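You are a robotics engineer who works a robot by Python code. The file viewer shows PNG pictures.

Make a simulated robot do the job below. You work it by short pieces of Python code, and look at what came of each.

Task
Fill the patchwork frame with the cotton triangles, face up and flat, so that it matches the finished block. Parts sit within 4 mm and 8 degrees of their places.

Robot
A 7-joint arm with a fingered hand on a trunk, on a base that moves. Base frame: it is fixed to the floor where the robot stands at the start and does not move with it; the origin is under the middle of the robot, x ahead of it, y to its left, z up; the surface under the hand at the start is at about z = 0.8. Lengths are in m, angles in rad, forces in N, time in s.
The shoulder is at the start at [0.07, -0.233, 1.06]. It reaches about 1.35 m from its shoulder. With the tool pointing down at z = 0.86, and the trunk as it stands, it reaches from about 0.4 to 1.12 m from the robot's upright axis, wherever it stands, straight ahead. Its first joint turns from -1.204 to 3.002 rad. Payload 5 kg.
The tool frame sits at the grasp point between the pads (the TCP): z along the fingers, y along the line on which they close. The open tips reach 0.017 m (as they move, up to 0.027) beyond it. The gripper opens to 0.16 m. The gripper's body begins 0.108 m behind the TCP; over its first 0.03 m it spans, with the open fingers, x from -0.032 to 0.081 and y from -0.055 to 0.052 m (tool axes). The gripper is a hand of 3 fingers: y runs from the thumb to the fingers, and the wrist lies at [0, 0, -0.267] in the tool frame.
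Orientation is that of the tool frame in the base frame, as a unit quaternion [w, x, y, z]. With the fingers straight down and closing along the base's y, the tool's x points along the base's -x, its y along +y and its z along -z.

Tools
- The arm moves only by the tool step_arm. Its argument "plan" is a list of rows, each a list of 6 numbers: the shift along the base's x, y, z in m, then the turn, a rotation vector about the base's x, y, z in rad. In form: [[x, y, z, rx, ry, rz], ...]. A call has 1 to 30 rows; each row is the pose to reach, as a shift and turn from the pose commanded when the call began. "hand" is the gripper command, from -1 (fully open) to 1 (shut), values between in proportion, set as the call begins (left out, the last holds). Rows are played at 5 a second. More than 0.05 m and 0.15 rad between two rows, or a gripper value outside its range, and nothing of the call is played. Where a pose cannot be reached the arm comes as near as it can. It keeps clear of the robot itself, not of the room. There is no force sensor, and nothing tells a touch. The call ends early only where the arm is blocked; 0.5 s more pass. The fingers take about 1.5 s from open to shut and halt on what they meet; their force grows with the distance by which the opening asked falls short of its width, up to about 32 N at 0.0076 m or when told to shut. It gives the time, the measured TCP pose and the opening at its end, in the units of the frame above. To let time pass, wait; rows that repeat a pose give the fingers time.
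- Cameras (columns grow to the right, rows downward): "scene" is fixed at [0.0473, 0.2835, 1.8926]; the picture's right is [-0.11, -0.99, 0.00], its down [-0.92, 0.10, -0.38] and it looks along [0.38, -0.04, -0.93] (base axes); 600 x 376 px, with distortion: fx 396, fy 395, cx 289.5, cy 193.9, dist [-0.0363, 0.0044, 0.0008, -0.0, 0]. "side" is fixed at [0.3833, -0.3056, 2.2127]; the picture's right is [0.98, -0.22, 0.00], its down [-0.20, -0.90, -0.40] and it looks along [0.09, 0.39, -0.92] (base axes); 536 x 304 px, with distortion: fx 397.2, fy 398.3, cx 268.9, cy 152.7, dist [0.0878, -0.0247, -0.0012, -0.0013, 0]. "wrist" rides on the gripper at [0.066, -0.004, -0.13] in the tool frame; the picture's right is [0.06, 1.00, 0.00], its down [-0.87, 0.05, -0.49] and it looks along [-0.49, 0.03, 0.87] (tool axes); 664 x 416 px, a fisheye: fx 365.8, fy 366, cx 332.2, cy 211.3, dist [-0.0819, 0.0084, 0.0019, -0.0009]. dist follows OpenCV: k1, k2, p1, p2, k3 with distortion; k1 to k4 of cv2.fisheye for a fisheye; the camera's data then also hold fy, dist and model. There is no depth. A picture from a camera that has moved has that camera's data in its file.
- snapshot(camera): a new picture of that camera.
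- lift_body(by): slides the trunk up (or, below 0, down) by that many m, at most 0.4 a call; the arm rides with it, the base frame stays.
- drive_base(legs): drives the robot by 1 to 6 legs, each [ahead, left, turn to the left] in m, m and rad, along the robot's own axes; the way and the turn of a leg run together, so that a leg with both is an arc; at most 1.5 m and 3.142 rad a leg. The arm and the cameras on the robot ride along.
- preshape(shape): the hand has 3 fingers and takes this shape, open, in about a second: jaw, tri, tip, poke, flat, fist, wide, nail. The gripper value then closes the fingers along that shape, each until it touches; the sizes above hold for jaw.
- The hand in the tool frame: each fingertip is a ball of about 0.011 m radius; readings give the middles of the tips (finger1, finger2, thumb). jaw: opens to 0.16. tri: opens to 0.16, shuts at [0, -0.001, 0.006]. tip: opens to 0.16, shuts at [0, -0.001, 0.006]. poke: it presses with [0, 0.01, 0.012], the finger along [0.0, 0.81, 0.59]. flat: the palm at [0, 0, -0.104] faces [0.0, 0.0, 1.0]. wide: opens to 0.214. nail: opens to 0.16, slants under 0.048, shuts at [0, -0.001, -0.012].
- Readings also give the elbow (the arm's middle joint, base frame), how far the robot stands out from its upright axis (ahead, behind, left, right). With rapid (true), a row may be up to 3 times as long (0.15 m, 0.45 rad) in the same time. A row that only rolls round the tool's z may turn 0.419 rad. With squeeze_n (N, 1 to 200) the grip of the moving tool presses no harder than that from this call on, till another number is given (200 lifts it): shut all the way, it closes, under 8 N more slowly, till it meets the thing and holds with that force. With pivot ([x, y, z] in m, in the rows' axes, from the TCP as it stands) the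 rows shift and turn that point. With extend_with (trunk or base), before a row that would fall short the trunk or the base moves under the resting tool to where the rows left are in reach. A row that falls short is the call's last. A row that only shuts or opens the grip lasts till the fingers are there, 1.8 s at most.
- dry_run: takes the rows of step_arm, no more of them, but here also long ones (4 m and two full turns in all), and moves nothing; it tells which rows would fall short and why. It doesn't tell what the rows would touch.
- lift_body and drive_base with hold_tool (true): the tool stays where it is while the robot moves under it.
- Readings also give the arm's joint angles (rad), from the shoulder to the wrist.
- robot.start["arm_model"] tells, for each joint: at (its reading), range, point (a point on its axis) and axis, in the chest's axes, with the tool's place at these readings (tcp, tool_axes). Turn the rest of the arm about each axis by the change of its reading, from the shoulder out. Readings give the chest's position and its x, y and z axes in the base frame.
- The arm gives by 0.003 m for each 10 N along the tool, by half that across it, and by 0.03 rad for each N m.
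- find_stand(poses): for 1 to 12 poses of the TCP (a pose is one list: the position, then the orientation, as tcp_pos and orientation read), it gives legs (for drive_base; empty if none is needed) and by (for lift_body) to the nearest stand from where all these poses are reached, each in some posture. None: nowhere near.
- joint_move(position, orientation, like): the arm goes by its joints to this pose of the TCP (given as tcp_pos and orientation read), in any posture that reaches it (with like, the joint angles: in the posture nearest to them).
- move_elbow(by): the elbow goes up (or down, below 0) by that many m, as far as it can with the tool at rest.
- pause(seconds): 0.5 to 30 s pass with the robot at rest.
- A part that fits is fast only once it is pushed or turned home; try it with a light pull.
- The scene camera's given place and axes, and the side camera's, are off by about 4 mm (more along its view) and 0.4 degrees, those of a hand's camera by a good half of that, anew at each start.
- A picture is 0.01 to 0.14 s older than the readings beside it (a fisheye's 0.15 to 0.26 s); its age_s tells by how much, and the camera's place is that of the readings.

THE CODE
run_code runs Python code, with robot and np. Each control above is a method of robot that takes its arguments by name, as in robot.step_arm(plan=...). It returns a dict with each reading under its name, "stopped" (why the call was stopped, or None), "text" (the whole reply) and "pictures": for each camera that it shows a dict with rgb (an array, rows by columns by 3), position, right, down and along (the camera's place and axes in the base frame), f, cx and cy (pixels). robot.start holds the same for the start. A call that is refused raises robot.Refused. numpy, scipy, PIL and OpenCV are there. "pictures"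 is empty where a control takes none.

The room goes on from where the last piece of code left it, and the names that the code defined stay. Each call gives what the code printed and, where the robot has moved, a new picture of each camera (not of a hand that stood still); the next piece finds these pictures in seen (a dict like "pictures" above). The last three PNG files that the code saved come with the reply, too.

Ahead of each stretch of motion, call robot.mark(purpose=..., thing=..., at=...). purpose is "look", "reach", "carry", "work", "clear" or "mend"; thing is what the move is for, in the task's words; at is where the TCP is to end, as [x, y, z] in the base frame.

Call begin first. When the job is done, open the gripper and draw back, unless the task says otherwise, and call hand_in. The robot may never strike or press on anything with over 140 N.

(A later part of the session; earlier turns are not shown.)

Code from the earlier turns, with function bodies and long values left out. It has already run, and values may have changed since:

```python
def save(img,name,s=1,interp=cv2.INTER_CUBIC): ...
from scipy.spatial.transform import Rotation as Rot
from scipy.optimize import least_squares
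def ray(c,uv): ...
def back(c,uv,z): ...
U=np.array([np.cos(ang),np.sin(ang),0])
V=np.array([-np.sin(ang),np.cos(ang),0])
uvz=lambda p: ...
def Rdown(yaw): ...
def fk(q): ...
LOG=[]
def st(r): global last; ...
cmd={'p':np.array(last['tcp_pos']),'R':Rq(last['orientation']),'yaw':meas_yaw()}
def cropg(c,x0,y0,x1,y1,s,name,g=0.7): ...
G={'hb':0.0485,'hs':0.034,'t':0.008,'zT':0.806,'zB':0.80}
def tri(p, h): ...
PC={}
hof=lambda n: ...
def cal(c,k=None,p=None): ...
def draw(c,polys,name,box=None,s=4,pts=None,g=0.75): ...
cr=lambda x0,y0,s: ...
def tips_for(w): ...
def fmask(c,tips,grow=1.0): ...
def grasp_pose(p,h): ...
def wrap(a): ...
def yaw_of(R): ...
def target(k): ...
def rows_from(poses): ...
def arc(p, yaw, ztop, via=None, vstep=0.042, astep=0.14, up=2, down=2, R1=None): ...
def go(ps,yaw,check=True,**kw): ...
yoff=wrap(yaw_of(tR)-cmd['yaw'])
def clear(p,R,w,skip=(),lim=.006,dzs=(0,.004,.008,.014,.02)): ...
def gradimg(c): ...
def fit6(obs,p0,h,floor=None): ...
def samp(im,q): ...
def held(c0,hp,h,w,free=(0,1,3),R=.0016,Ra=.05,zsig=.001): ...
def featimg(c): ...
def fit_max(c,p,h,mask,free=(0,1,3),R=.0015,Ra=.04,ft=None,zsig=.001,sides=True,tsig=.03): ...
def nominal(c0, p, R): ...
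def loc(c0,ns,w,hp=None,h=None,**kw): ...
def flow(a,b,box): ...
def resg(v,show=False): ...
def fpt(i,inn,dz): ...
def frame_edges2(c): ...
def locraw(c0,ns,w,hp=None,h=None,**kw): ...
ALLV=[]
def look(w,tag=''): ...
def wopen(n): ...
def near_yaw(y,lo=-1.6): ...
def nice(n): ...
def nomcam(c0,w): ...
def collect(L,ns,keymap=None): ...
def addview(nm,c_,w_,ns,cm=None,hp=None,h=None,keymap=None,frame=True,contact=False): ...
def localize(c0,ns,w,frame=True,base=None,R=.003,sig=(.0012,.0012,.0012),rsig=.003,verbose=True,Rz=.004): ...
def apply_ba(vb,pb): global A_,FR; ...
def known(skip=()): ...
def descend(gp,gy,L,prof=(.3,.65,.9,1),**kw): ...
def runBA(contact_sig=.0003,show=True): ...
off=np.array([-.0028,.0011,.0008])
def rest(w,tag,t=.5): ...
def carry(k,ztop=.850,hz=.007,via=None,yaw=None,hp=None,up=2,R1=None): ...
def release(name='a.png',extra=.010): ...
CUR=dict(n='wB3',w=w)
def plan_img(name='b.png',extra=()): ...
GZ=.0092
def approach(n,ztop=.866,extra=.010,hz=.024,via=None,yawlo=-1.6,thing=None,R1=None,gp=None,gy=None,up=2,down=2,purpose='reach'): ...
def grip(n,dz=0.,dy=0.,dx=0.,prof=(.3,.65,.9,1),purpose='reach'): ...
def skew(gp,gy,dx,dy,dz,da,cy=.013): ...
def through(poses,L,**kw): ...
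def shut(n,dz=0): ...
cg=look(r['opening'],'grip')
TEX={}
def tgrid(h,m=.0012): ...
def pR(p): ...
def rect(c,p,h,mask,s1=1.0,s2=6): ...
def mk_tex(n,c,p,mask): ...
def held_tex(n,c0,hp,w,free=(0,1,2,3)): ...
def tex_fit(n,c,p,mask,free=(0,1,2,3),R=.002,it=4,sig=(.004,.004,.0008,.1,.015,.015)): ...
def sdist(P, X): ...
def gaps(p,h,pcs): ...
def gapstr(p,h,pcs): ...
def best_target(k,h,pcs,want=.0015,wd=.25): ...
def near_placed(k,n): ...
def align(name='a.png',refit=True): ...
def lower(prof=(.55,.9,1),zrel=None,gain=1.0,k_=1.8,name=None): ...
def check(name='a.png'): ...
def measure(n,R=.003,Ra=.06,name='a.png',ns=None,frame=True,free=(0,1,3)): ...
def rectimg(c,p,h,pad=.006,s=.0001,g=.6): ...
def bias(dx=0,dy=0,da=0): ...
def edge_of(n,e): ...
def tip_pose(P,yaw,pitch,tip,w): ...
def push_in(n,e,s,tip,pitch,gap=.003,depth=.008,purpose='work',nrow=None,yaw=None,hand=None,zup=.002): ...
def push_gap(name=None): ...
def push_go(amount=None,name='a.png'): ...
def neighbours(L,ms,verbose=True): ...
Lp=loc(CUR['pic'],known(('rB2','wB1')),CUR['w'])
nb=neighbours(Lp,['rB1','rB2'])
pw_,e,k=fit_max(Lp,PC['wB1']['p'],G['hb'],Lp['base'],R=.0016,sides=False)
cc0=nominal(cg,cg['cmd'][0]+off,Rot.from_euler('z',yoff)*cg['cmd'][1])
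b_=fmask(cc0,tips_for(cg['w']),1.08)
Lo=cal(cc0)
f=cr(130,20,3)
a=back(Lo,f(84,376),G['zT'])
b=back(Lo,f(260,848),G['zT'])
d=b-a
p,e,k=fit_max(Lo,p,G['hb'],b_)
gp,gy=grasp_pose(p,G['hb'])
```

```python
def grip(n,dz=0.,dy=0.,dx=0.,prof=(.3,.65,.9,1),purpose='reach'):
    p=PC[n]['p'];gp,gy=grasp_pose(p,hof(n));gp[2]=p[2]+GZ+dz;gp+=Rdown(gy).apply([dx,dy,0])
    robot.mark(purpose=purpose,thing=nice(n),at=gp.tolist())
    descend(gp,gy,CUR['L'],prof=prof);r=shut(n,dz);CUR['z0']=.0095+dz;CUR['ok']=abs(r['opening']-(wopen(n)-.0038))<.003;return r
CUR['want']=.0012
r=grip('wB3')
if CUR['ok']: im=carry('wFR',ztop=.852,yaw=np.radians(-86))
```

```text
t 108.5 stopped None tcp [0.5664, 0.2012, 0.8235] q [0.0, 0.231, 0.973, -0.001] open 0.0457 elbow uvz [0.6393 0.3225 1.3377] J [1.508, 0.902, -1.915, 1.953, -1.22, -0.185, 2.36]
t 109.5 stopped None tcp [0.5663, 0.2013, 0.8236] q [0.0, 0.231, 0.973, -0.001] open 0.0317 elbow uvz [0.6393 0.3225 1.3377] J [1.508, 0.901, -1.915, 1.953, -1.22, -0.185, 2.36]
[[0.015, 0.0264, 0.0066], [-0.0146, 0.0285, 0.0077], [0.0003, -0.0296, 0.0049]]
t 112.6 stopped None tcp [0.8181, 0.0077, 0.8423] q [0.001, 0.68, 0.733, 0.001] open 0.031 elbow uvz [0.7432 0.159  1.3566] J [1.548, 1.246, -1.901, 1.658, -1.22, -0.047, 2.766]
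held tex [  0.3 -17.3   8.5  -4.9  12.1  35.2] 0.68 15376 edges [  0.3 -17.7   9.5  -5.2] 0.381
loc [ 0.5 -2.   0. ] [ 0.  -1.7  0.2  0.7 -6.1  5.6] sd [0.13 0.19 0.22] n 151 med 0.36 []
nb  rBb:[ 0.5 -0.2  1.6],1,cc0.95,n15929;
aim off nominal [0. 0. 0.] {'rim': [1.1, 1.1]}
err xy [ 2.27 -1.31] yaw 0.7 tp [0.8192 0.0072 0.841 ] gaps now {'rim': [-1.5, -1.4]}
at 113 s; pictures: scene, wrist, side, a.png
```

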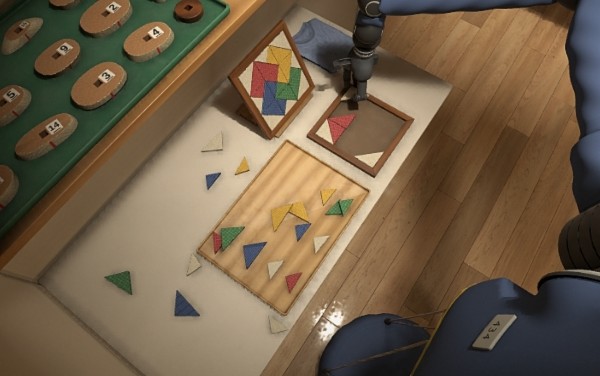

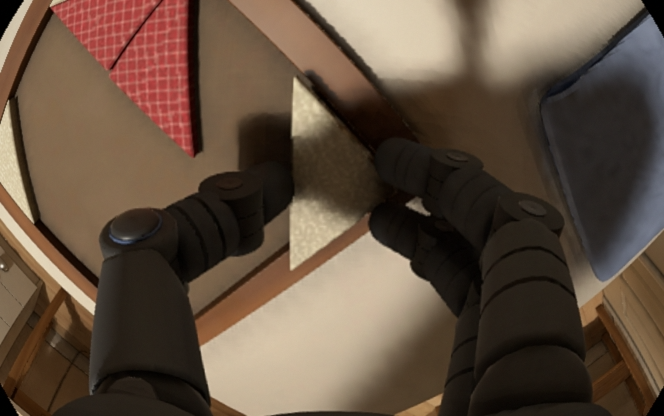

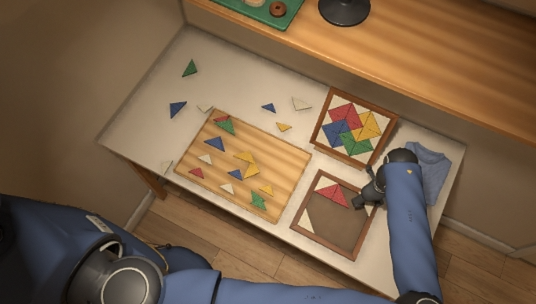

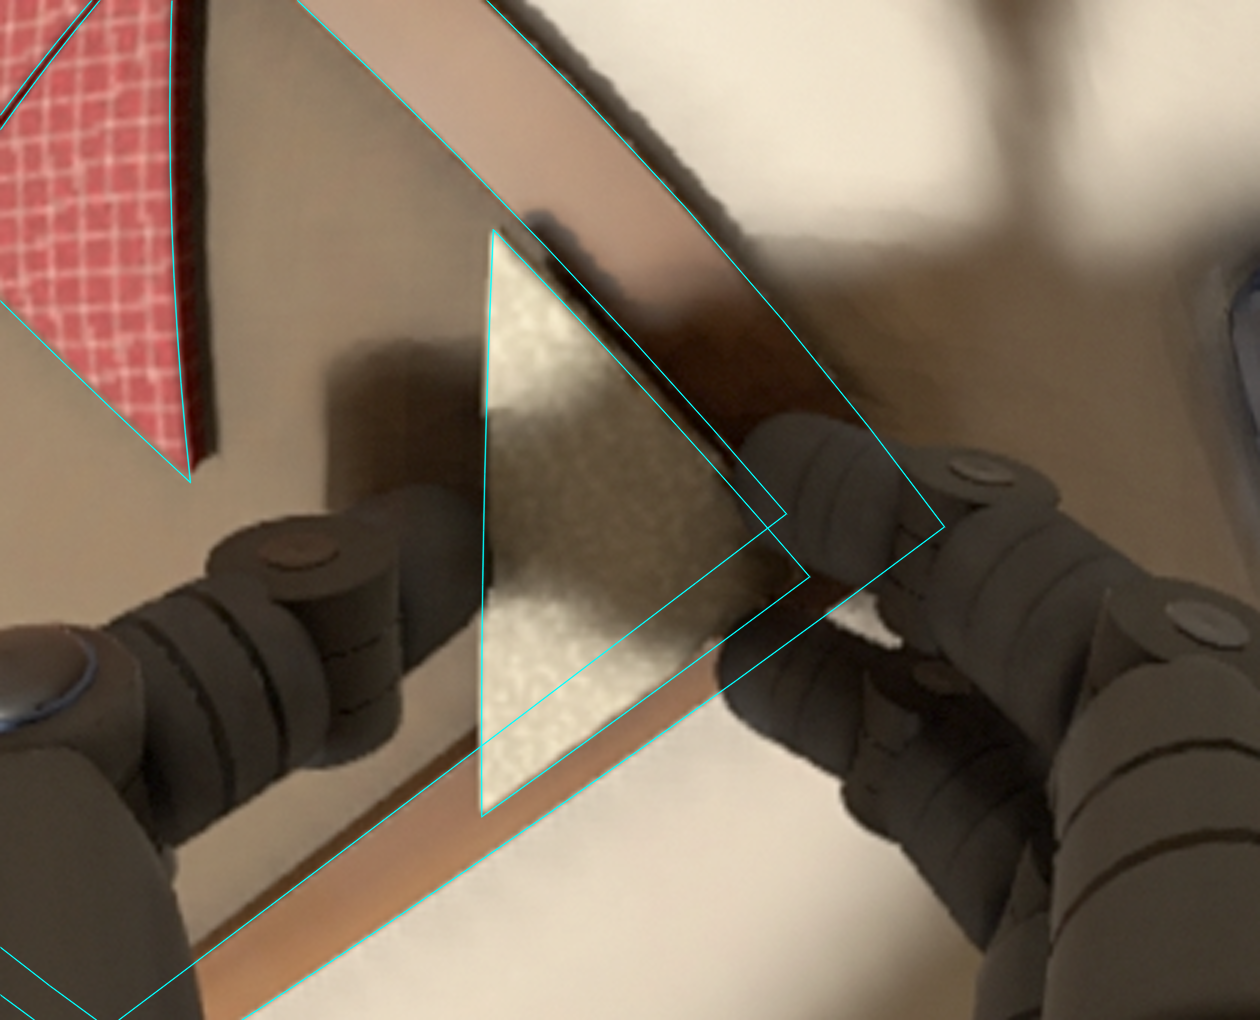

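```python
G['zF']=.8143;ZREL=.8343
for n,v_ in PC.items():
    if v_.get('in'): v_['p'][2]=G['zF']
for tag in ('low','released'):
    c_=[x for x in ALLV if x['tag']==tag][1];o=held_tex('rB1',c_,np.array([0,-.0195,.0098,0]),c_['w'],(0,1,2,3,4,5));print(tag,np.round(o[0]*1e3,1),o[1:])
CUR['want']=.0015
lower(zrel=.8328,gain=.95,name='a.png')
```

```text
low [ -0.2 -19.6   8.5   1.3   2.5   4. ] (0.94, 15615)
released [ -0.8 -19.5   8.1   9.8   3.9   6.8] (0.94, 16441)
t 114.0 stopped None tcp [0.8182, 0.0104, 0.8342] q [0.001, 0.679, 0.734, 0.001] open 0.031 elbow uvz [0.7425 0.1658 1.3517] J [1.536, 1.241, -1.901, 1.653, -1.208, -0.052, 2.766]
held tex [  0.2 -17.3   8.8  -4.9   7.7  31.3] 0.68 15383 edges [  0.5 -17.6   9.5  -5.6] 0.375
loc [ 0.5 -1.   0. ] [ 0.4 -0.7  0.7 -1.2 -8.2  4.6] sd [0.12 0.16 0.2 ] n 148 med 0.32 []
nb  rBb:[ 0.3 -0.   1. ],-2,cc0.95,n16077;
aim off nominal [-0.1 -0.   0. ] {'rim': [1.2, 1.2]}
err xy [0.69 0.81] yaw -1.0 tp [0.8175 0.0094 0.8337] gaps now {'rim': [0.1, 0.2]}
worst corner mm 1.1 min gap 0.1
at 115 s; pictures: scene, wrist, side, a.png
```

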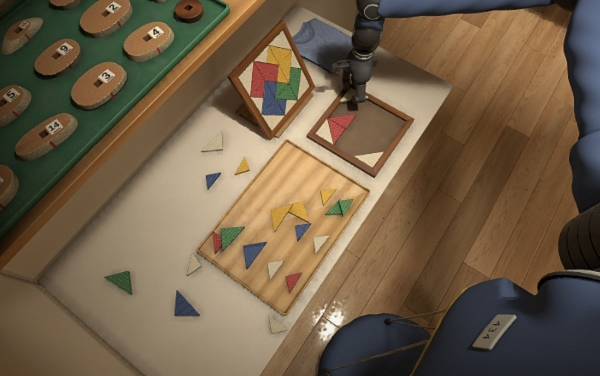

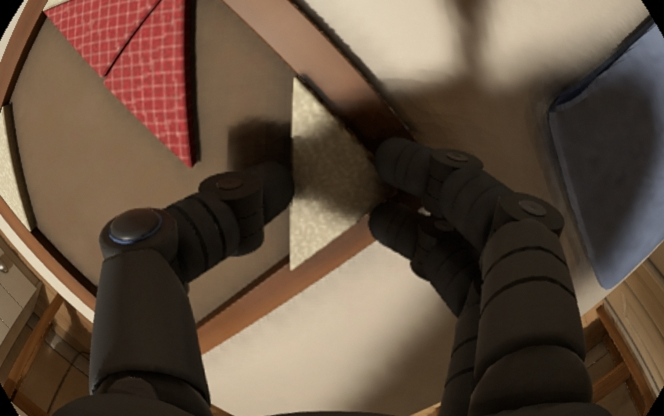

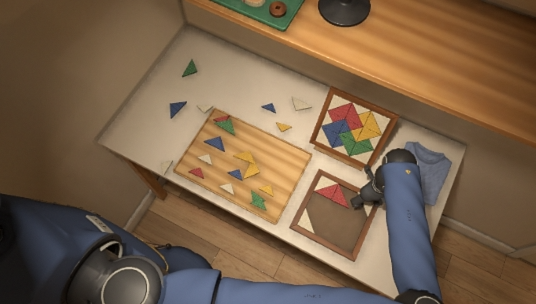

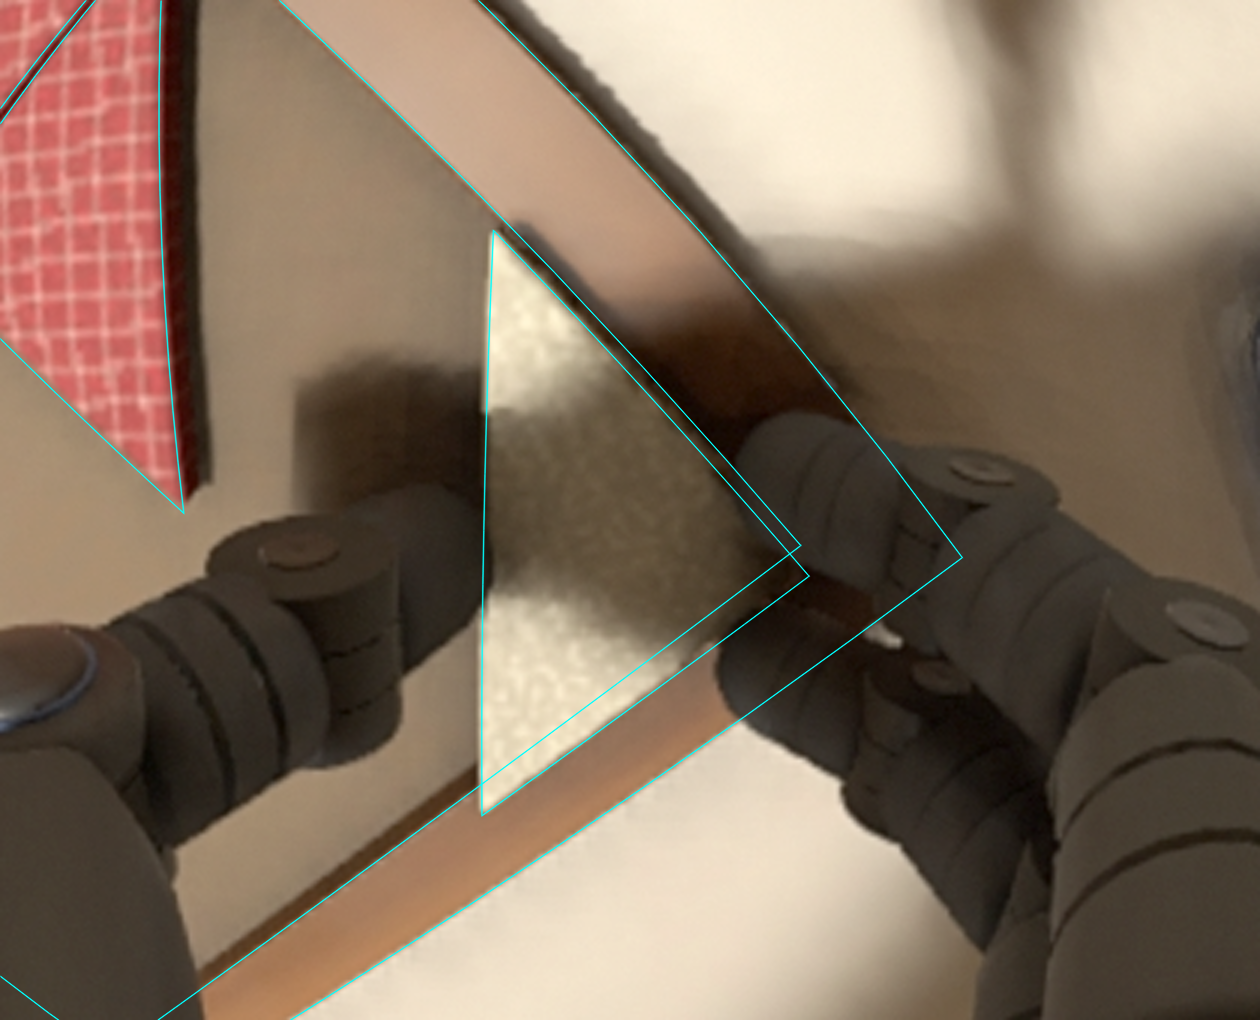

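```python
lower(prof=(1,),zrel=.8333,gain=.75)
if CUR['mingap']>.0006: im=release()
```

```text
t 114.8 stopped None tcp [0.8183, 0.0104, 0.8343] q [0.001, 0.679, 0.734, 0.001] open 0.031 elbow uvz [0.7425 0.1658 1.3517] J [1.536, 1.241, -1.901, 1.653, -1.208, -0.052, 2.766]
held tex [  0.2 -17.3   8.7  -4.7   9.5  30.7] 0.68 15379 edges [  0.5 -17.7   9.5  -5.4] 0.375
loc [1.5 0.  1. ] [ 0.9  0.   1.  -0.5 -7.9  5.3] sd [0.12 0.18 0.21] n 148 med 0.4 []
nb  rBb:[ 0.3 -0.   1. ],0,cc0.95,n16075;
aim off nominal [-0.1 -0.   0. ] {'rim': [1.2, 1.2]}
err xy [0.76 0.96] yaw 0.8 tp [0.8176 0.0095 0.8337] gaps now {'rim': [-0.1, 0.0]}
worst corner mm 1.25 min gap -0.05
at 115 s; pictures: scene, wrist, side
```

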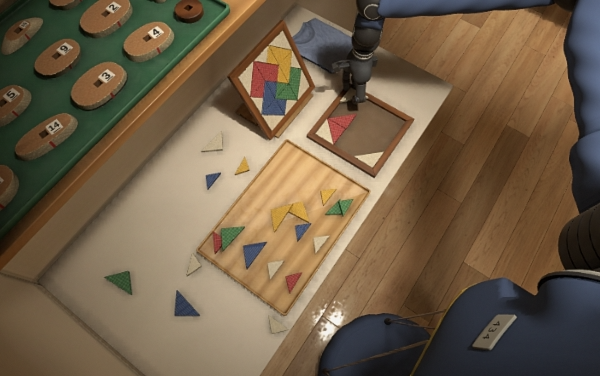

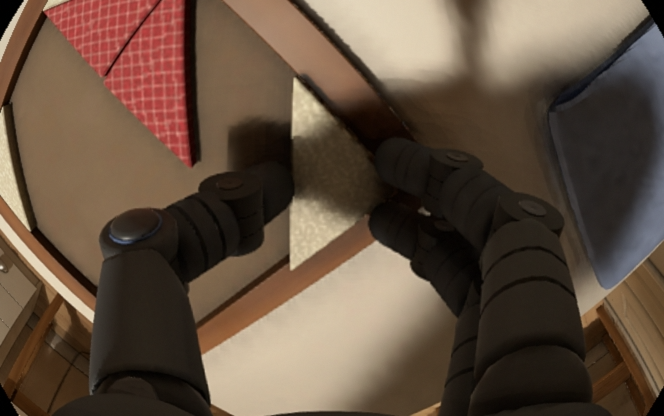

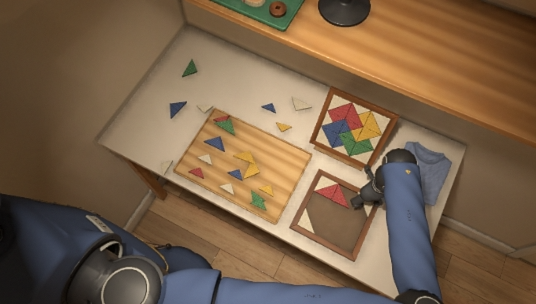

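```python
lower(prof=(1,),zrel=.8333,gain=.55)
if CUR['mingap']>.0006: im=release()
```

```text
t 115.8 stopped None tcp [0.8184, 0.0099, 0.8346] q [0.002, 0.679, 0.734, 0.002] open 0.0311 elbow uvz [0.7415 0.1609 1.352 ] J [1.534, 1.243, -1.901, 1.656, -1.208, -0.054, 2.768]
held tex [  0.2 -17.2   8.5  -4.2  10.   39.7] 0.68 15378 edges [  0.2 -17.7   9.5  -4.9] 0.378
loc [ 1.  -0.5  0. ] [ 0.4 -0.2  0.6 -0.5 -9.3  6.3] sd [0.12 0.17 0.2 ] n 152 med 0.49 []
nb  rBb:[ 0.4 -0.1  1.1],0,cc0.95,n16012;
aim off nominal [-0.1 -0.   0. ] {'rim': [1.2, 1.2]}
err xy [-0.04  0.23] yaw 1.5 tp [0.8167 0.0088 0.833 ] gaps now {'rim': [1.0, 1.1]}
worst corner mm 0.31 min gap 1.0
t 117.5 stopped None tcp [0.818, 0.0095, 0.8342] q [0.002, 0.679, 0.734, 0.001] open 0.0417 elbow uvz [0.7415 0.1609 1.352 ] J [1.534, 1.243, -1.901, 1.656, -1.206, -0.054, 2.768]
loc [ 0.5 -1.   0. ] [ 0.2 -0.6  0.3 -0.4 -8.5  5.7] sd [0.12 0.16 0.19] n 152 med 0.43 []
tex 0.67 edges-tex [-0.2 -0.4 -4.4] 0.41 corner heights [0.9 2.8 1.1] 0.67
nb  rBb:[ 0.4 -0.1  1. ],0,cc0.95,n15982;
placed wFR err [-1.14  0.55] 10.5 slide in tool axes [ 0.4  -0.96] 9.0 gaps {'rim': [1.1, 1.8]}
at 117 s; pictures: scene, wrist, side, a.png
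```

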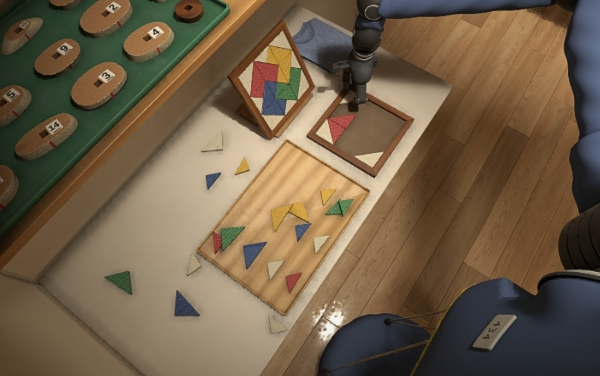

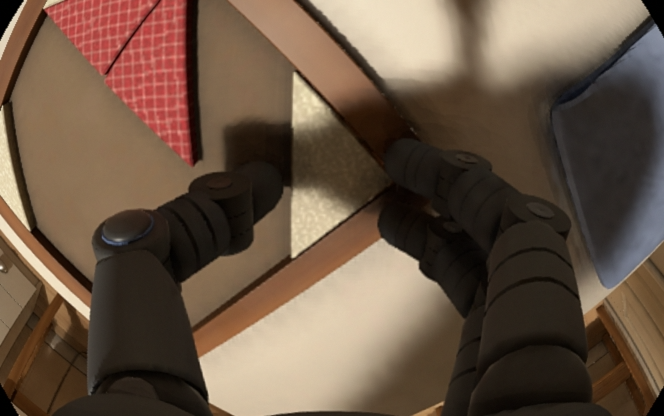

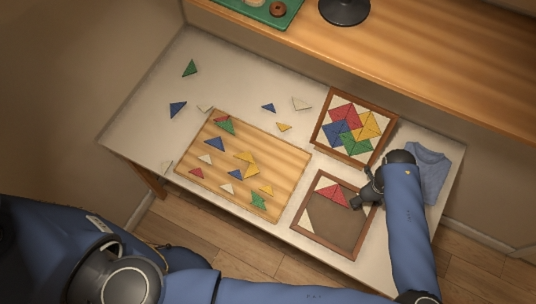

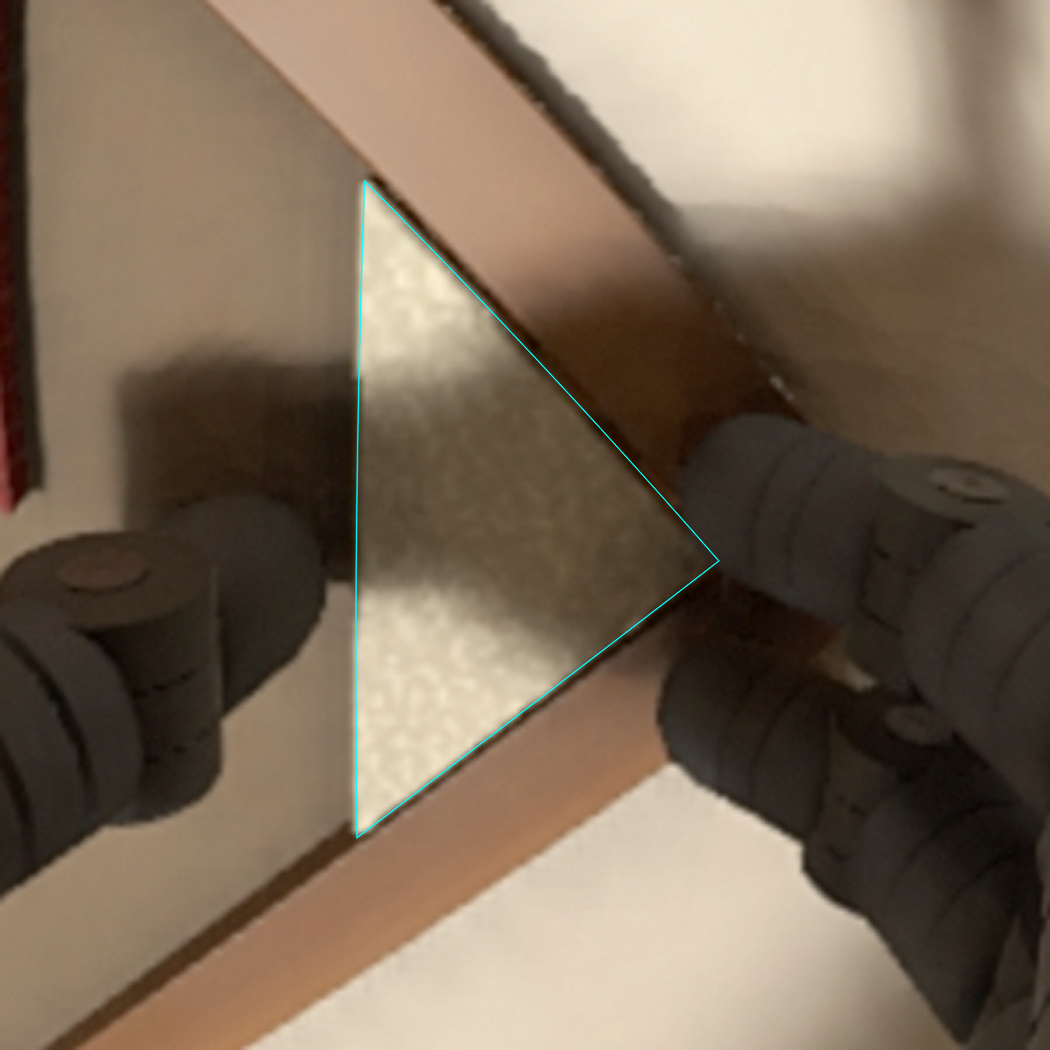

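```python
def snug(n,e,s,tip,pitch,to=-.001,gap=.002,depth=.008,name='a.png',look_=True,yaw=None):
    # dip a fingertip beside edge e and slide the piece till that edge stands `to` outside its nominal line
    A,t,no=edge_of(n,e);w=CUR['w'];ang=np.arctan2(no[1],no[0]);y=ang-np.pi/2+(np.pi if tip=='thumb' else 0);y=cmd['yaw']+wrap(y-cmd['yaw']) if yaw is None else yaw
    if abs(y-cmd['yaw'])<.04: y=cmd['yaw']
    rr=.0113 if tip=='thumb' else .0102;h=hof(n);e_=(tri(PC[n]['p'],h)-tri(target(PC[n]['in']),h))[:,:2];out=float(e_[{'hyp':[1,2],'L':[0,1],'R':[0,2]}[e]].mean(0)@no);am=out-to
    zc=.8330-(.005 if tip=='thumb' else .0065)-depth+.0012;P=np.r_[A+t*s+no*(rr+gap),zc];L=CUR['Lr'];dp=cmd['p']-L['tp'];CUR['push']=dict(n=n,e=e,tip=tip,rr=rr)
    p1,R1=tip_pose(P,y,pitch,tip,w);v=-np.r_[no,0]*(gap+am);print('out',round(out*1e3,1),'push',round(am*1e3,1))
    robot.mark(purpose='work',thing=nice(n),at=(p1+v).tolist())
    p0=cmd['p'].copy();y0=cmd['yaw'];hi=tip_pose(P+[0,0,depth+.002],y,0,tip,w)[0]+dp;ps=[]
    N=0 if (abs(y-y0)<.04 and np.linalg.norm((hi-p0)[:2])<.005) else int(max(2,np.ceil(abs(y-y0)/.14),np.ceil(np.linalg.norm(hi-p0)/.025)))
    for i in range(1,N+1):
        s_=i/N;ps.append((np.r_[(p0+(hi-p0)*s_)[:2],max(hi[2],p0[2]+(hi[2]-p0[2])*s_)],Rdown(y0+(y-y0)*s_)))
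    pm,Rm=tip_pose(P+np.r_[no*.001,depth*.4],y,pitch*.6,tip,w);ps+=[(pm+dp,Rm),(p1+dp,R1),(p1+dp+v*.6,R1),(p1+dp+v,R1)]
    go(ps,y);PC[n]['p'][:2]-=no*am*.8;CUR['pic']=rest(w,'pushed');push_gap(name)
snug('wB3','hyp',G['hb'],'thumb',-.13,to=-.0008)
```

```text
out 1.1 push 1.9
t 118.5 stopped None tcp [0.8228, 0.009, 0.8322] q [0.044, 0.678, 0.732, 0.047] open 0.0392 elbow uvz [0.7437 0.15   1.3514] J [1.524, 1.267, -1.901, 1.731, -1.159, -0.201, 2.808]
loc [ 0.5 -1.   1. ] [ 0.2 -0.6  1.2  2.1 -3.1  5.1] sd [0.12 0.19 0.2 ] n 127 med 0.22 []
nb  rBb:[0.1 0.1 1.2],0,cc0.95,n16091;
cc 0.7 tip gap -1.04 tip z [0.8223] edge out of place 0.03 err [-0.08  0.64] 6.1 {'rim': [0.5, 1.0]}
at 119 s; pictures: scene, wrist, side, a.png
```

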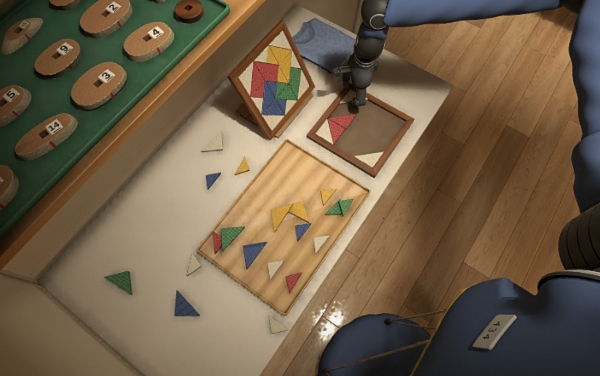

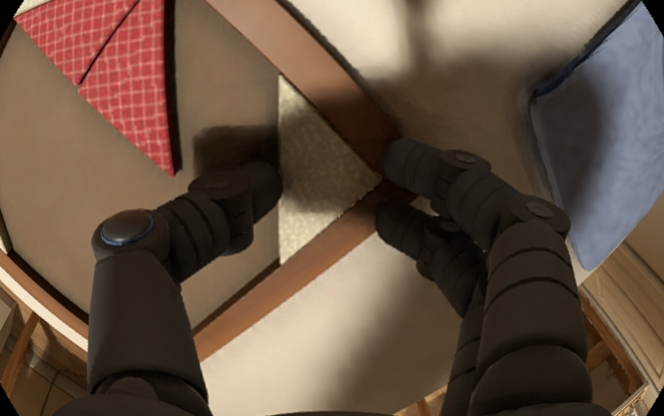

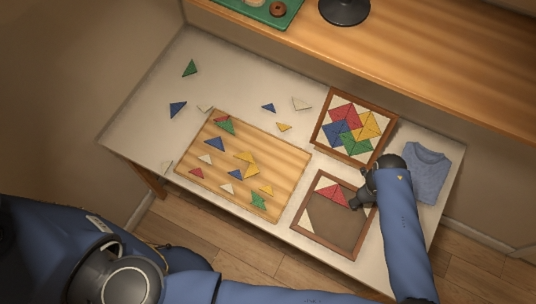

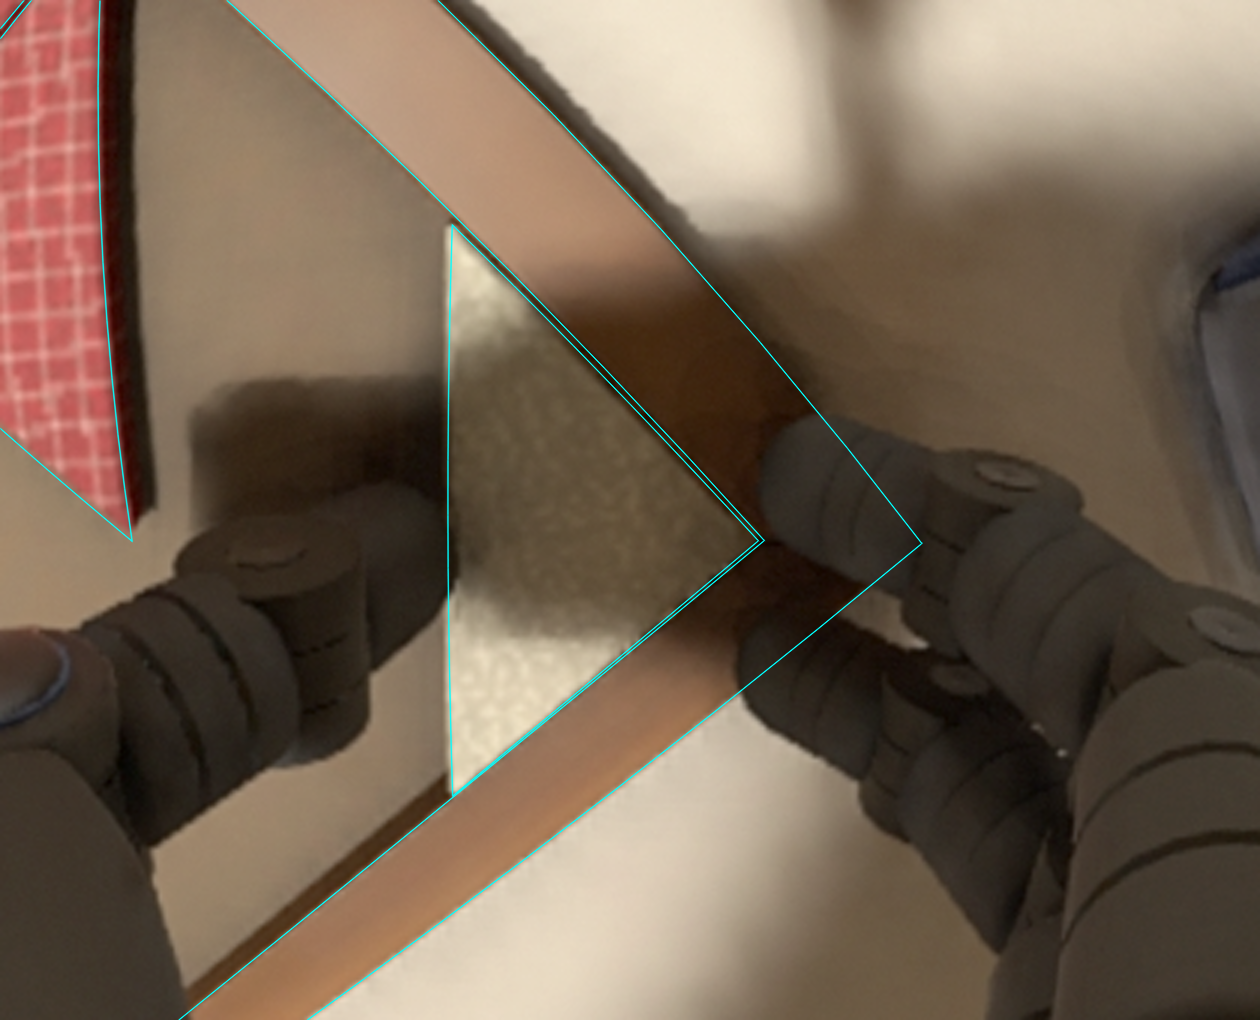

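```python
am=robot.start['arm_model'];print({k:(v if k!='joints' else [ (j['at'],j['range'],j['point'],j['axis']) for j in v]) for k,v in am.items()} if isinstance(am,dict) else am)
for r in LOG[-40::4]:
    print(np.round(uvz(np.array(r['tcp_pos'])),3),np.round(uvz(np.array(r['elbow'])),3),r['joint angles'],r['chest position'])
```

```text
{'at': [2.34258, 0.11764, -1.65352, 1.72002, -1.46049, 0.7566, 1.61286], 'range': [[-1.15192, 2.96706], [-0.40143, 2.56563], [-2.56563, 2.56563], [0.03491, 2.51327], [-1.46608, 1.46608], [-2.00713, 2.00713], [-3.00197, 3.00197]], 'point': [[0.0658, -0.1438, 0.001], [0.0658, -0.2317, 0.0011], [0.1853, -0.2513, 0.1183], [0.4693, -0.2598, 0.3926], [0.5111, 0.1639, 0.3838], [0.5762, 0.1665, 0.3157], [0.5765, 0.1664, 0.2607]], 'axis': [[0.0, -1.0, 0.0014], [0.7003, -0.001, -0.7139], [0.7089, -0.1164, 0.6956], [-0.691, 0.083, 0.7181], [0.7221, 0.032, 0.6911], [-0.0419, 0.9991, -0.0025], [0.0066, -0.0022, -1.0]], 'slides': [False, False, False, False, False, False, False], 'tcp': [0.5779, 0.1659, 0.049], 'tool_axes': [[-1.0, 0.0001, -0.0066], [0.0001, 1.0, -0.0022], [0.0066, -0.0022, -1.0]]}
[0.292 0.481 0.833] [0.646 0.314 1.355] [1.559, 0.923, -1.979, 2.065, -1.204, -0.213, 2.447] [-0.0842, -0.0912, 1.372]
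[0.27  0.577 0.834] [0.598 0.36  1.354] [1.569, 0.806, -1.951, 1.85, -1.206, -0.108, 2.555] [-0.0833, -0.0904, 1.369]
[0.517 0.514 0.825] [0.726 0.197 1.38 ] [1.703, 1.175, -2.15, 1.841, -1.114, -0.073, -0.154] [-0.0829, -0.0923, 1.3675]
[0.27  0.575 0.823] [0.603 0.358 1.337] [1.522, 0.813, -1.908, 1.843, -1.22, -0.138, 2.552] [-0.0851, -0.0906, 1.3714]
[0.474 0.514 0.835] [0.714 0.217 1.385] [1.679, 1.131, -2.117, 1.885, -1.129, -0.093, -1.634] [-0.0844, -0.0926, 1.3756]
[0.474 0.513 0.835] [0.717 0.216 1.386] [1.679, 1.134, -2.115, 1.885, -1.131, -0.091, -1.627] [-0.0844, -0.0926, 1.3756]
[0.466 0.516 0.83 ] [0.733 0.185 1.366] [1.599, 1.197, -2.035, 1.962, -1.056, -0.248, -0.86] [-0.0822, -0.0912, 1.3762]
[0.297 0.522 0.824] [0.639 0.322 1.338] [1.508, 0.901, -1.915, 1.953, -1.22, -0.185, 2.36] [-0.0842, -0.0899, 1.376]
[0.613 0.543 0.834] [0.742 0.166 1.352] [1.536, 1.241, -1.901, 1.653, -1.208, -0.052, 2.766] [-0.0829, -0.0934, 1.373]
[0.613 0.542 0.834] [0.742 0.161 1.352] [1.534, 1.243, -1.901, 1.656, -1.208, -0.056, 2.768] [-0.0831, -0.0934, 1.373]
at 119 s; pictures: none, as the robot has not moved
```

```python
RG=np.array(am['range'])
def chest(r,dz=0): return np.array(r['chest position'])+[0,0,dz],np.array(r['chest axes']).T
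def ik(p,R,r=None,dz=0,j5=None):
    r=r or last;cp,cR=chest(r,dz);qq=np.array(r['joint angles']);Rm=R.as_matrix()
    t,A,ps,ax=fk(qq);A0=cR@A;Rn=Rot.from_quat(np.roll(r['orientation'],-1)).as_matrix()
    tr=np.linalg.norm(A0-Rn)>.2
    def res(x):
        t,A,ps,ax=fk(x);A=cR@(A if not tr else A)
        return np.r_[(cR@t+cp-p)*100,Rot.from_matrix(A@Rm.T).as_rotvec()*30,(x-qq)[:6]*.05,(x[4]-j5)*1 if j5 else 0]
    x0=qq.copy();x0[6]=np.clip(qq[6]-(yaw_of(Rm)-cmd['yaw']+np.pi)%(2*np.pi)*0,-3,3)
    oo=min((least_squares(res,np.r_[x0[:6],j7]) for j7 in (-2,0,2)),key=lambda o:o.cost);t,A,ps,ax=fk(oo.x);return oo.x,ps@cR.T+cp,tr
def shelf_d(P):
    out=9
    for A,B in ((P[2],P[3]),(P[3],P[5])):
        Q=np.array([uvz(x) for x in np.linspace(A,B,40)]);out=min(out,np.hypot(np.maximum(0,.60-Q[:,1]),np.maximum(0,np.maximum(1.37-Q[:,2],Q[:,2]-1.42))).min())
    return out
for n in ('wB4','gB2','bS2','yS2','wS3','bB2','gB1','rS1','wS4'):
    gp,gy=grasp_pose(PC[n]['p'],hof(n));gp[2]=.855
    for dz in (0,.17,-.1):
        x,P,tr=ik(gp,Rdown(gy),dz=dz,j5=-1.2);print(n,dz,uvz(gp),'elbow',uvz(P[3]),'shelf',round(shelf_d(P),3),np.round(x,2),tr)
```

```text
wB4 0 [0.2168 0.7957 0.855 ] elbow [0.4434 0.4633 1.3613] shelf 0.087 [ 1.58  0.46 -1.97  1.21 -1.2   0.14 -0.74] False
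wB4 0.17 [0.2168 0.7957 0.855 ] elbow [0.4074 0.4491 1.3728] shelf 0.086 [ 1.26  0.4  -1.7   0.93 -1.2  -0.09 -0.98] False
wB4 -0.1 [0.2168 0.7957 0.855 ] elbow [0.4457 0.4568 1.3495] shelf 0.097 [ 1.76  0.46 -2.09  1.29 -1.2   0.27 -0.67] False
gB2 0 [-0.2608  0.7351  0.855 ] elbow [0.0587 0.4786 1.3481] shelf 0.097 [ 1.56 -0.24 -2.04  0.85 -1.2   0.29 -2.08] False
gB2 0.17 [-0.2608  0.7351  0.855 ] elbow [-0.019   0.4156  1.3648] shelf 0.116 [ 1.24 -0.39 -1.96  0.34 -1.2   0.13 -2.42] False
gB2 -0.1 [-0.2608  0.7351  0.855 ] elbow [0.0691 0.479  1.333 ] shelf 0.106 [ 1.71 -0.22 -2.07  0.96 -1.2   0.41  4.28] False
bS2 0 [0.1156 0.731  0.855 ] elbow [0.4201 0.4724 1.3658] shelf 0.091 [ 1.59  0.42 -1.96  1.4  -1.2   0.07  2.54] False
bS2 0.17 [0.1156 0.731  0.855 ] elbow [0.3964 0.453  1.3731] shelf 0.096 [ 1.26  0.38 -1.74  1.16 -1.2  -0.15  2.32] False
bS2 -0.1 [0.1156 0.731  0.855 ] elbow [0.4216 0.4653 1.356 ] shelf 0.1 [ 1.76  0.42 -2.04  1.48 -1.2   0.21  2.6 ] False
yS2 0 [0.2026 0.6778 0.855 ] elbow [0.5129 0.4291 1.3689] shelf 0.121 [ 1.59  0.6  -1.96  1.59 -1.2   0.01 -0.75] False
yS2 0.17 [0.2026 0.6778 0.855 ] elbow [0.4936 0.41   1.3727] shelf 0.128 [ 1.23  0.56 -1.71  1.36 -1.2  -0.21 -0.96] False
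yS2 -0.1 [0.2026 0.6778 0.855 ] elbow [0.5127 0.4212 1.3607] shelf 0.129 [ 1.79  0.59 -2.05  1.67 -1.2   0.15 -0.68] False
wS3 0 [-0.114   0.6033  0.855 ] elbow [0.2713 0.5041 1.3684] shelf 0.09 [ 1.59  0.15 -1.95  1.56 -1.2   0.02 -0.6 ] False
wS3 0.17 [-0.114   0.6033  0.855 ] elbow [0.2614 0.4784 1.3723] shelf 0.108 [ 1.28  0.13 -1.85  1.33 -1.2  -0.21 -0.81] False
wS3 -0.1 [-0.114   0.6033  0.855 ] elbow [0.2745 0.497  1.3602] shelf 0.098 [ 1.75  0.15 -1.96  1.64 -1.2   0.16 -0.53] False
bB2 0 [-0.2194  0.5514  0.855 ] elbow [0.1759 0.5031 1.3679] shelf 0.096 [ 1.59 -0.02 -1.95  1.53 -1.2   0.03  1.72] False
bB2 0.17 [-0.2194  0.5514  0.855 ] elbow [0.1689 0.4759 1.3723] shelf 0.118 [ 1.28 -0.03 -1.89  1.3  -1.2  -0.2   1.5 ] False
bB2 -0.1 [-0.2194  0.5514  0.855 ] elbow [0.1802 0.4968 1.3594] shelf 0.103 [ 1.75 -0.02 -1.94  1.61 -1.2   0.17  1.78] False
gB1 0 [0.0089 0.5759 0.855 ] elbow [0.3938 0.4812 1.3708] shelf 0.111 [ 1.6   0.37 -1.96  1.77 -1.2  -0.05  3.04] False
gB1 0.17 [0.0089 0.5759 0.855 ] elbow [0.3867 0.4553 1.3708] shelf 0.13 [ 1.27  0.36 -1.83  1.54 -1.2  -0.28 -3.45] False
gB1 -0.1 [0.0089 0.5759 0.855 ] elbow [0.3956 0.4727 1.3645] shelf 0.119 [ 1.77  0.37 -1.98  1.84 -1.2   0.09  3.11] False
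rS1 0 [-0.0256  0.588   0.855 ] elbow [0.359  0.4906 1.3702] shelf 0.102 [ 1.59  0.3  -1.95  1.7  -1.2  -0.03 -0.94] False
rS1 0.17 [-0.0256  0.588   0.855 ] elbow [0.3511 0.4651 1.3714] shelf 0.12 [ 1.27  0.29 -1.84  1.48 -1.2  -0.25 -1.15] False
rS1 -0.1 [-0.0256  0.588   0.855 ] elbow [0.3612 0.4825 1.3633] shelf 0.11 [ 1.77  0.31 -1.97  1.78 -1.2   0.11 -0.87] False
wS4 0 [-0.1148  0.323   0.855 ] elbow [0.2362 0.5057 1.3718] shelf 0.094 [ 1.6   0.08 -1.99  2.14 -1.2  -0.2   2.03] False
wS4 0.17 [-0.1148  0.323   0.855 ] elbow [0.2569 0.4753 1.3622] shelf 0.125 [ 1.27  0.12 -2.03  1.91 -1.2  -0.44  1.79] False
wS4 -0.1 [-0.1148  0.323   0.855 ] elbow [0.2417 0.497  1.3703] shelf 0.103 [ 1.77  0.09 -1.91  2.22 -1.2  -0.03  2.11] False
at 119 s; pictures: none, as the robot has not moved
```

```python
prev=None
for r in LOG:
    if 'tcp_pos' not in r: continue
    t=uvz(np.array(r['tcp_pos']))
    if prev is None or np.linalg.norm(t-prev)>.06: print(r.get('time_s'),np.round(t,3),np.round(uvz(np.array(r['elbow'])),3),r['joint angles'],round(r['chest position'][2],3))
    prev=t
cs=cal(seen['scene']);cd=cal(seen['side'])
W=lambda u,v,z:np.r_[u*np.array(U[:2])+v*np.array(V[:2]),z]
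for c_,nm in ((cs,'a.png'),(cd,'b.png')):
    draw(c_,[[W(-.4,.6,1.42),W(.9,.6,1.42),W(.9,.6,1.37),W(-.4,.6,1.37)]],nm,None,2.4)
```

```text
5.1 [0.339 0.508 1.104] [0.61  0.195 1.582] [1.993, 0.096, -1.806, 1.943, -1.237, 0.321, 1.85] 1.358
15.2 [0.136 0.578 0.904] [0.498 0.428 1.43 ] [1.747, 0.586, -2.028, 1.915, -1.189, 0.012, 2.798] 1.359
16.4 [0.142 0.571 0.842] [0.498 0.433 1.391] [1.669, 0.578, -2.066, 1.878, -1.127, -0.056, 2.777] 1.363
22.9 [0.446 0.54  0.84 ] [0.695 0.247 1.386] [1.703, 1.066, -2.117, 1.869, -1.141, -0.068, 1.573] 1.363
25.3 [0.271 0.495 0.858] [0.63  0.334 1.378] [1.639, 0.874, -2.012, 2.07, -1.213, -0.152, 2.702] 1.368
32.5 [0.445 0.539 0.835] [0.7   0.245 1.381] [1.676, 1.068, -2.096, 1.862, -1.143, -0.079, 1.545] 1.367
38.0 [0.285 0.482 0.853] [0.632 0.327 1.396] [1.714, 0.883, -2.128, 2.098, -1.141, -0.145, 1.012] 1.362
48.9 [0.446 0.375 0.839] [0.751 0.131 1.372] [1.695, 1.293, -2.152, 2.199, -1.168, -0.241, 0.075] 1.372
56.7 [0.282 0.544 0.872] [0.623 0.336 1.376] [1.614, 0.866, -1.943, 1.958, -1.248, -0.103, 2.464] 1.372
65.8 [0.272 0.575 0.857] [0.604 0.358 1.369] [1.6, 0.815, -1.948, 1.876, -1.229, -0.086, 2.573] 1.369
73.8 [0.516 0.514 0.84 ] [0.727 0.192 1.386] [1.73, 1.182, -2.149, 1.855, -1.138, -0.065, -0.133] 1.367
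82.9 [0.263 0.577 0.846] [0.598 0.361 1.347] [1.552, 0.806, -1.895, 1.857, -1.255, -0.11, 2.566] 1.368
92.7 [0.474 0.513 0.841] [0.717 0.213 1.388] [1.689, 1.138, -2.115, 1.892, -1.14, -0.089, -1.625] 1.376
106.9 [0.295 0.524 0.848] [0.641 0.318 1.347] [1.524, 0.908, -1.89, 1.97, -1.255, -0.168, 2.375] 1.377
112.6 [0.614 0.54  0.842] [0.743 0.159 1.357] [1.548, 1.246, -1.901, 1.658, -1.22, -0.047, 2.766] 1.373
at 119 s; pictures: a.png, b.png
```

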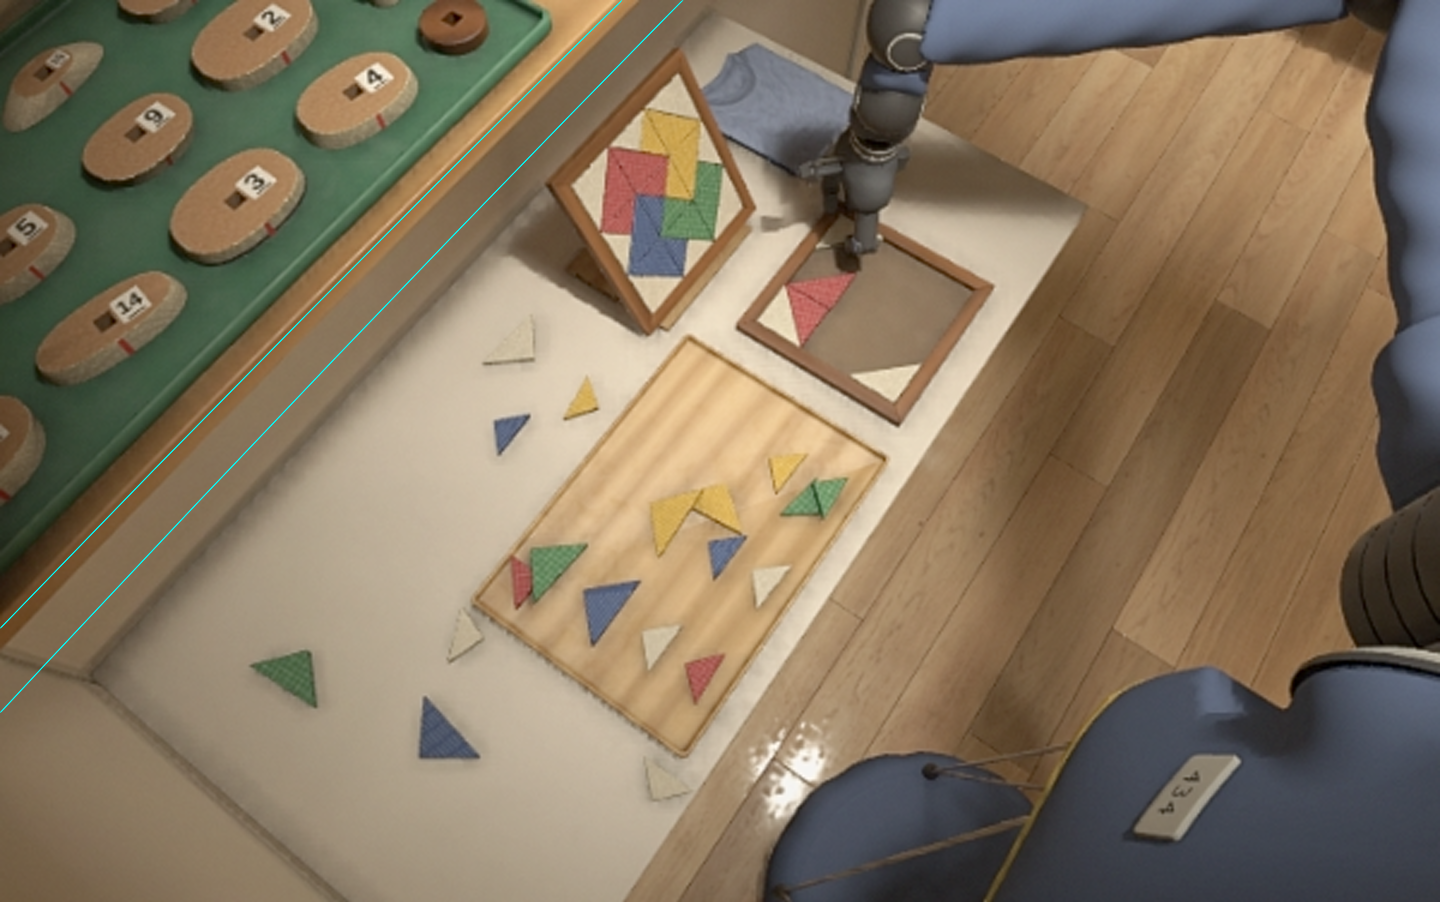

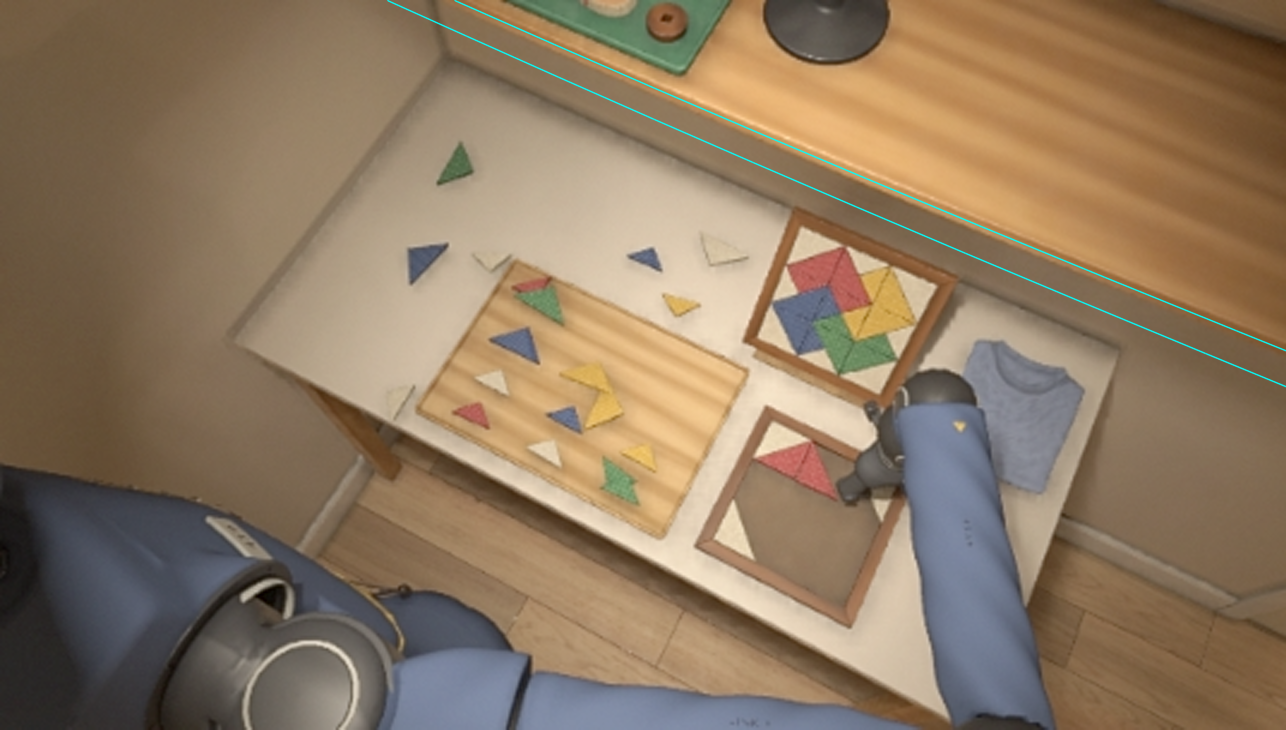

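```python
def tri2(a,b):
    A=np.zeros((3,3));B=np.zeros(3)
    for c_,uv in ((cs,a),(cd,b)):
        d=ray(c_,(np.array(uv,float)+.5)/2.4-.5);d=d/np.linalg.norm(d);M=np.eye(3)-np.outer(d,d);A+=M;B+=M@c_['position']
    return np.linalg.solve(A,B)
MB=np.array([tri2((549,185),(796,208)),tri2((679,48),(956,281)),tri2((755,210),(888,409)),tri2((648,334),(744,342))]);print([uvz(p).tolist() for p in MB])
MP=np.array([MB[0]+(MB[1]-MB[0])*a+(MB[3]-MB[0])*b for a in np.linspace(0,1,26) for b in np.linspace(0,1,26)]);MP=np.vstack([MP,MP+np.r_[np.array(V[:2])*.015,-.008]])
HS=[([.066,-.004,-.13],.022),([.04,0,-.125],.02),([0,0,-.14],.055),([0,0,-.2],.045),([0,0,-.267],.062),([0,-.062,-.07],.02),([.015,.058,-.06],.016),([-.015,.058,-.06],.016),([0,-.04,-.03],.016),([0,.04,-.03],.028),([.04,-.02,.01],.012),([-.04,-.02,.01],.012)]
def model_d(ps):
    out=[]
    for p,R in ps: out.append(min(np.linalg.norm(MP-(p+off+R.apply(c_)),axis=1).min()-r_ for c_,r_ in HS))
    return np.round(np.array(out)*1e3).astype(int)
VIA=W(.13,.50,0)[:2]
gp,gy=grasp_pose(PC['wB4']['p'],G['hb']);gy=near_yaw(gy);gp[2]=G['zB']+GZ+.024
ps=arc(gp-off,gy-yoff,.856,via=VIA);print(len(ps),model_d(ps));print(robot.dry_run(plan=rows_from(ps))['text'])
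```

```text
[[0.3257, 0.7933, 1.0231], [0.5728, 0.7871, 1.0287], [0.5758, 0.6665, 0.805], [0.3268, 0.666, 0.8094]]
30 [89 91 94 98 91 88 88 88 87 86 85 83 83 74 60 53 57 67 65 53 49 56 66 57 38 28 25 22 22 23]
every row is in reach
fingertips at the last pose, as now bent (base frame): [[0.674, 0.427, 0.837], [0.652, 0.448, 0.836], [0.707, 0.483, 0.838]]
at 119 s; pictures: scene, wrist, side
```

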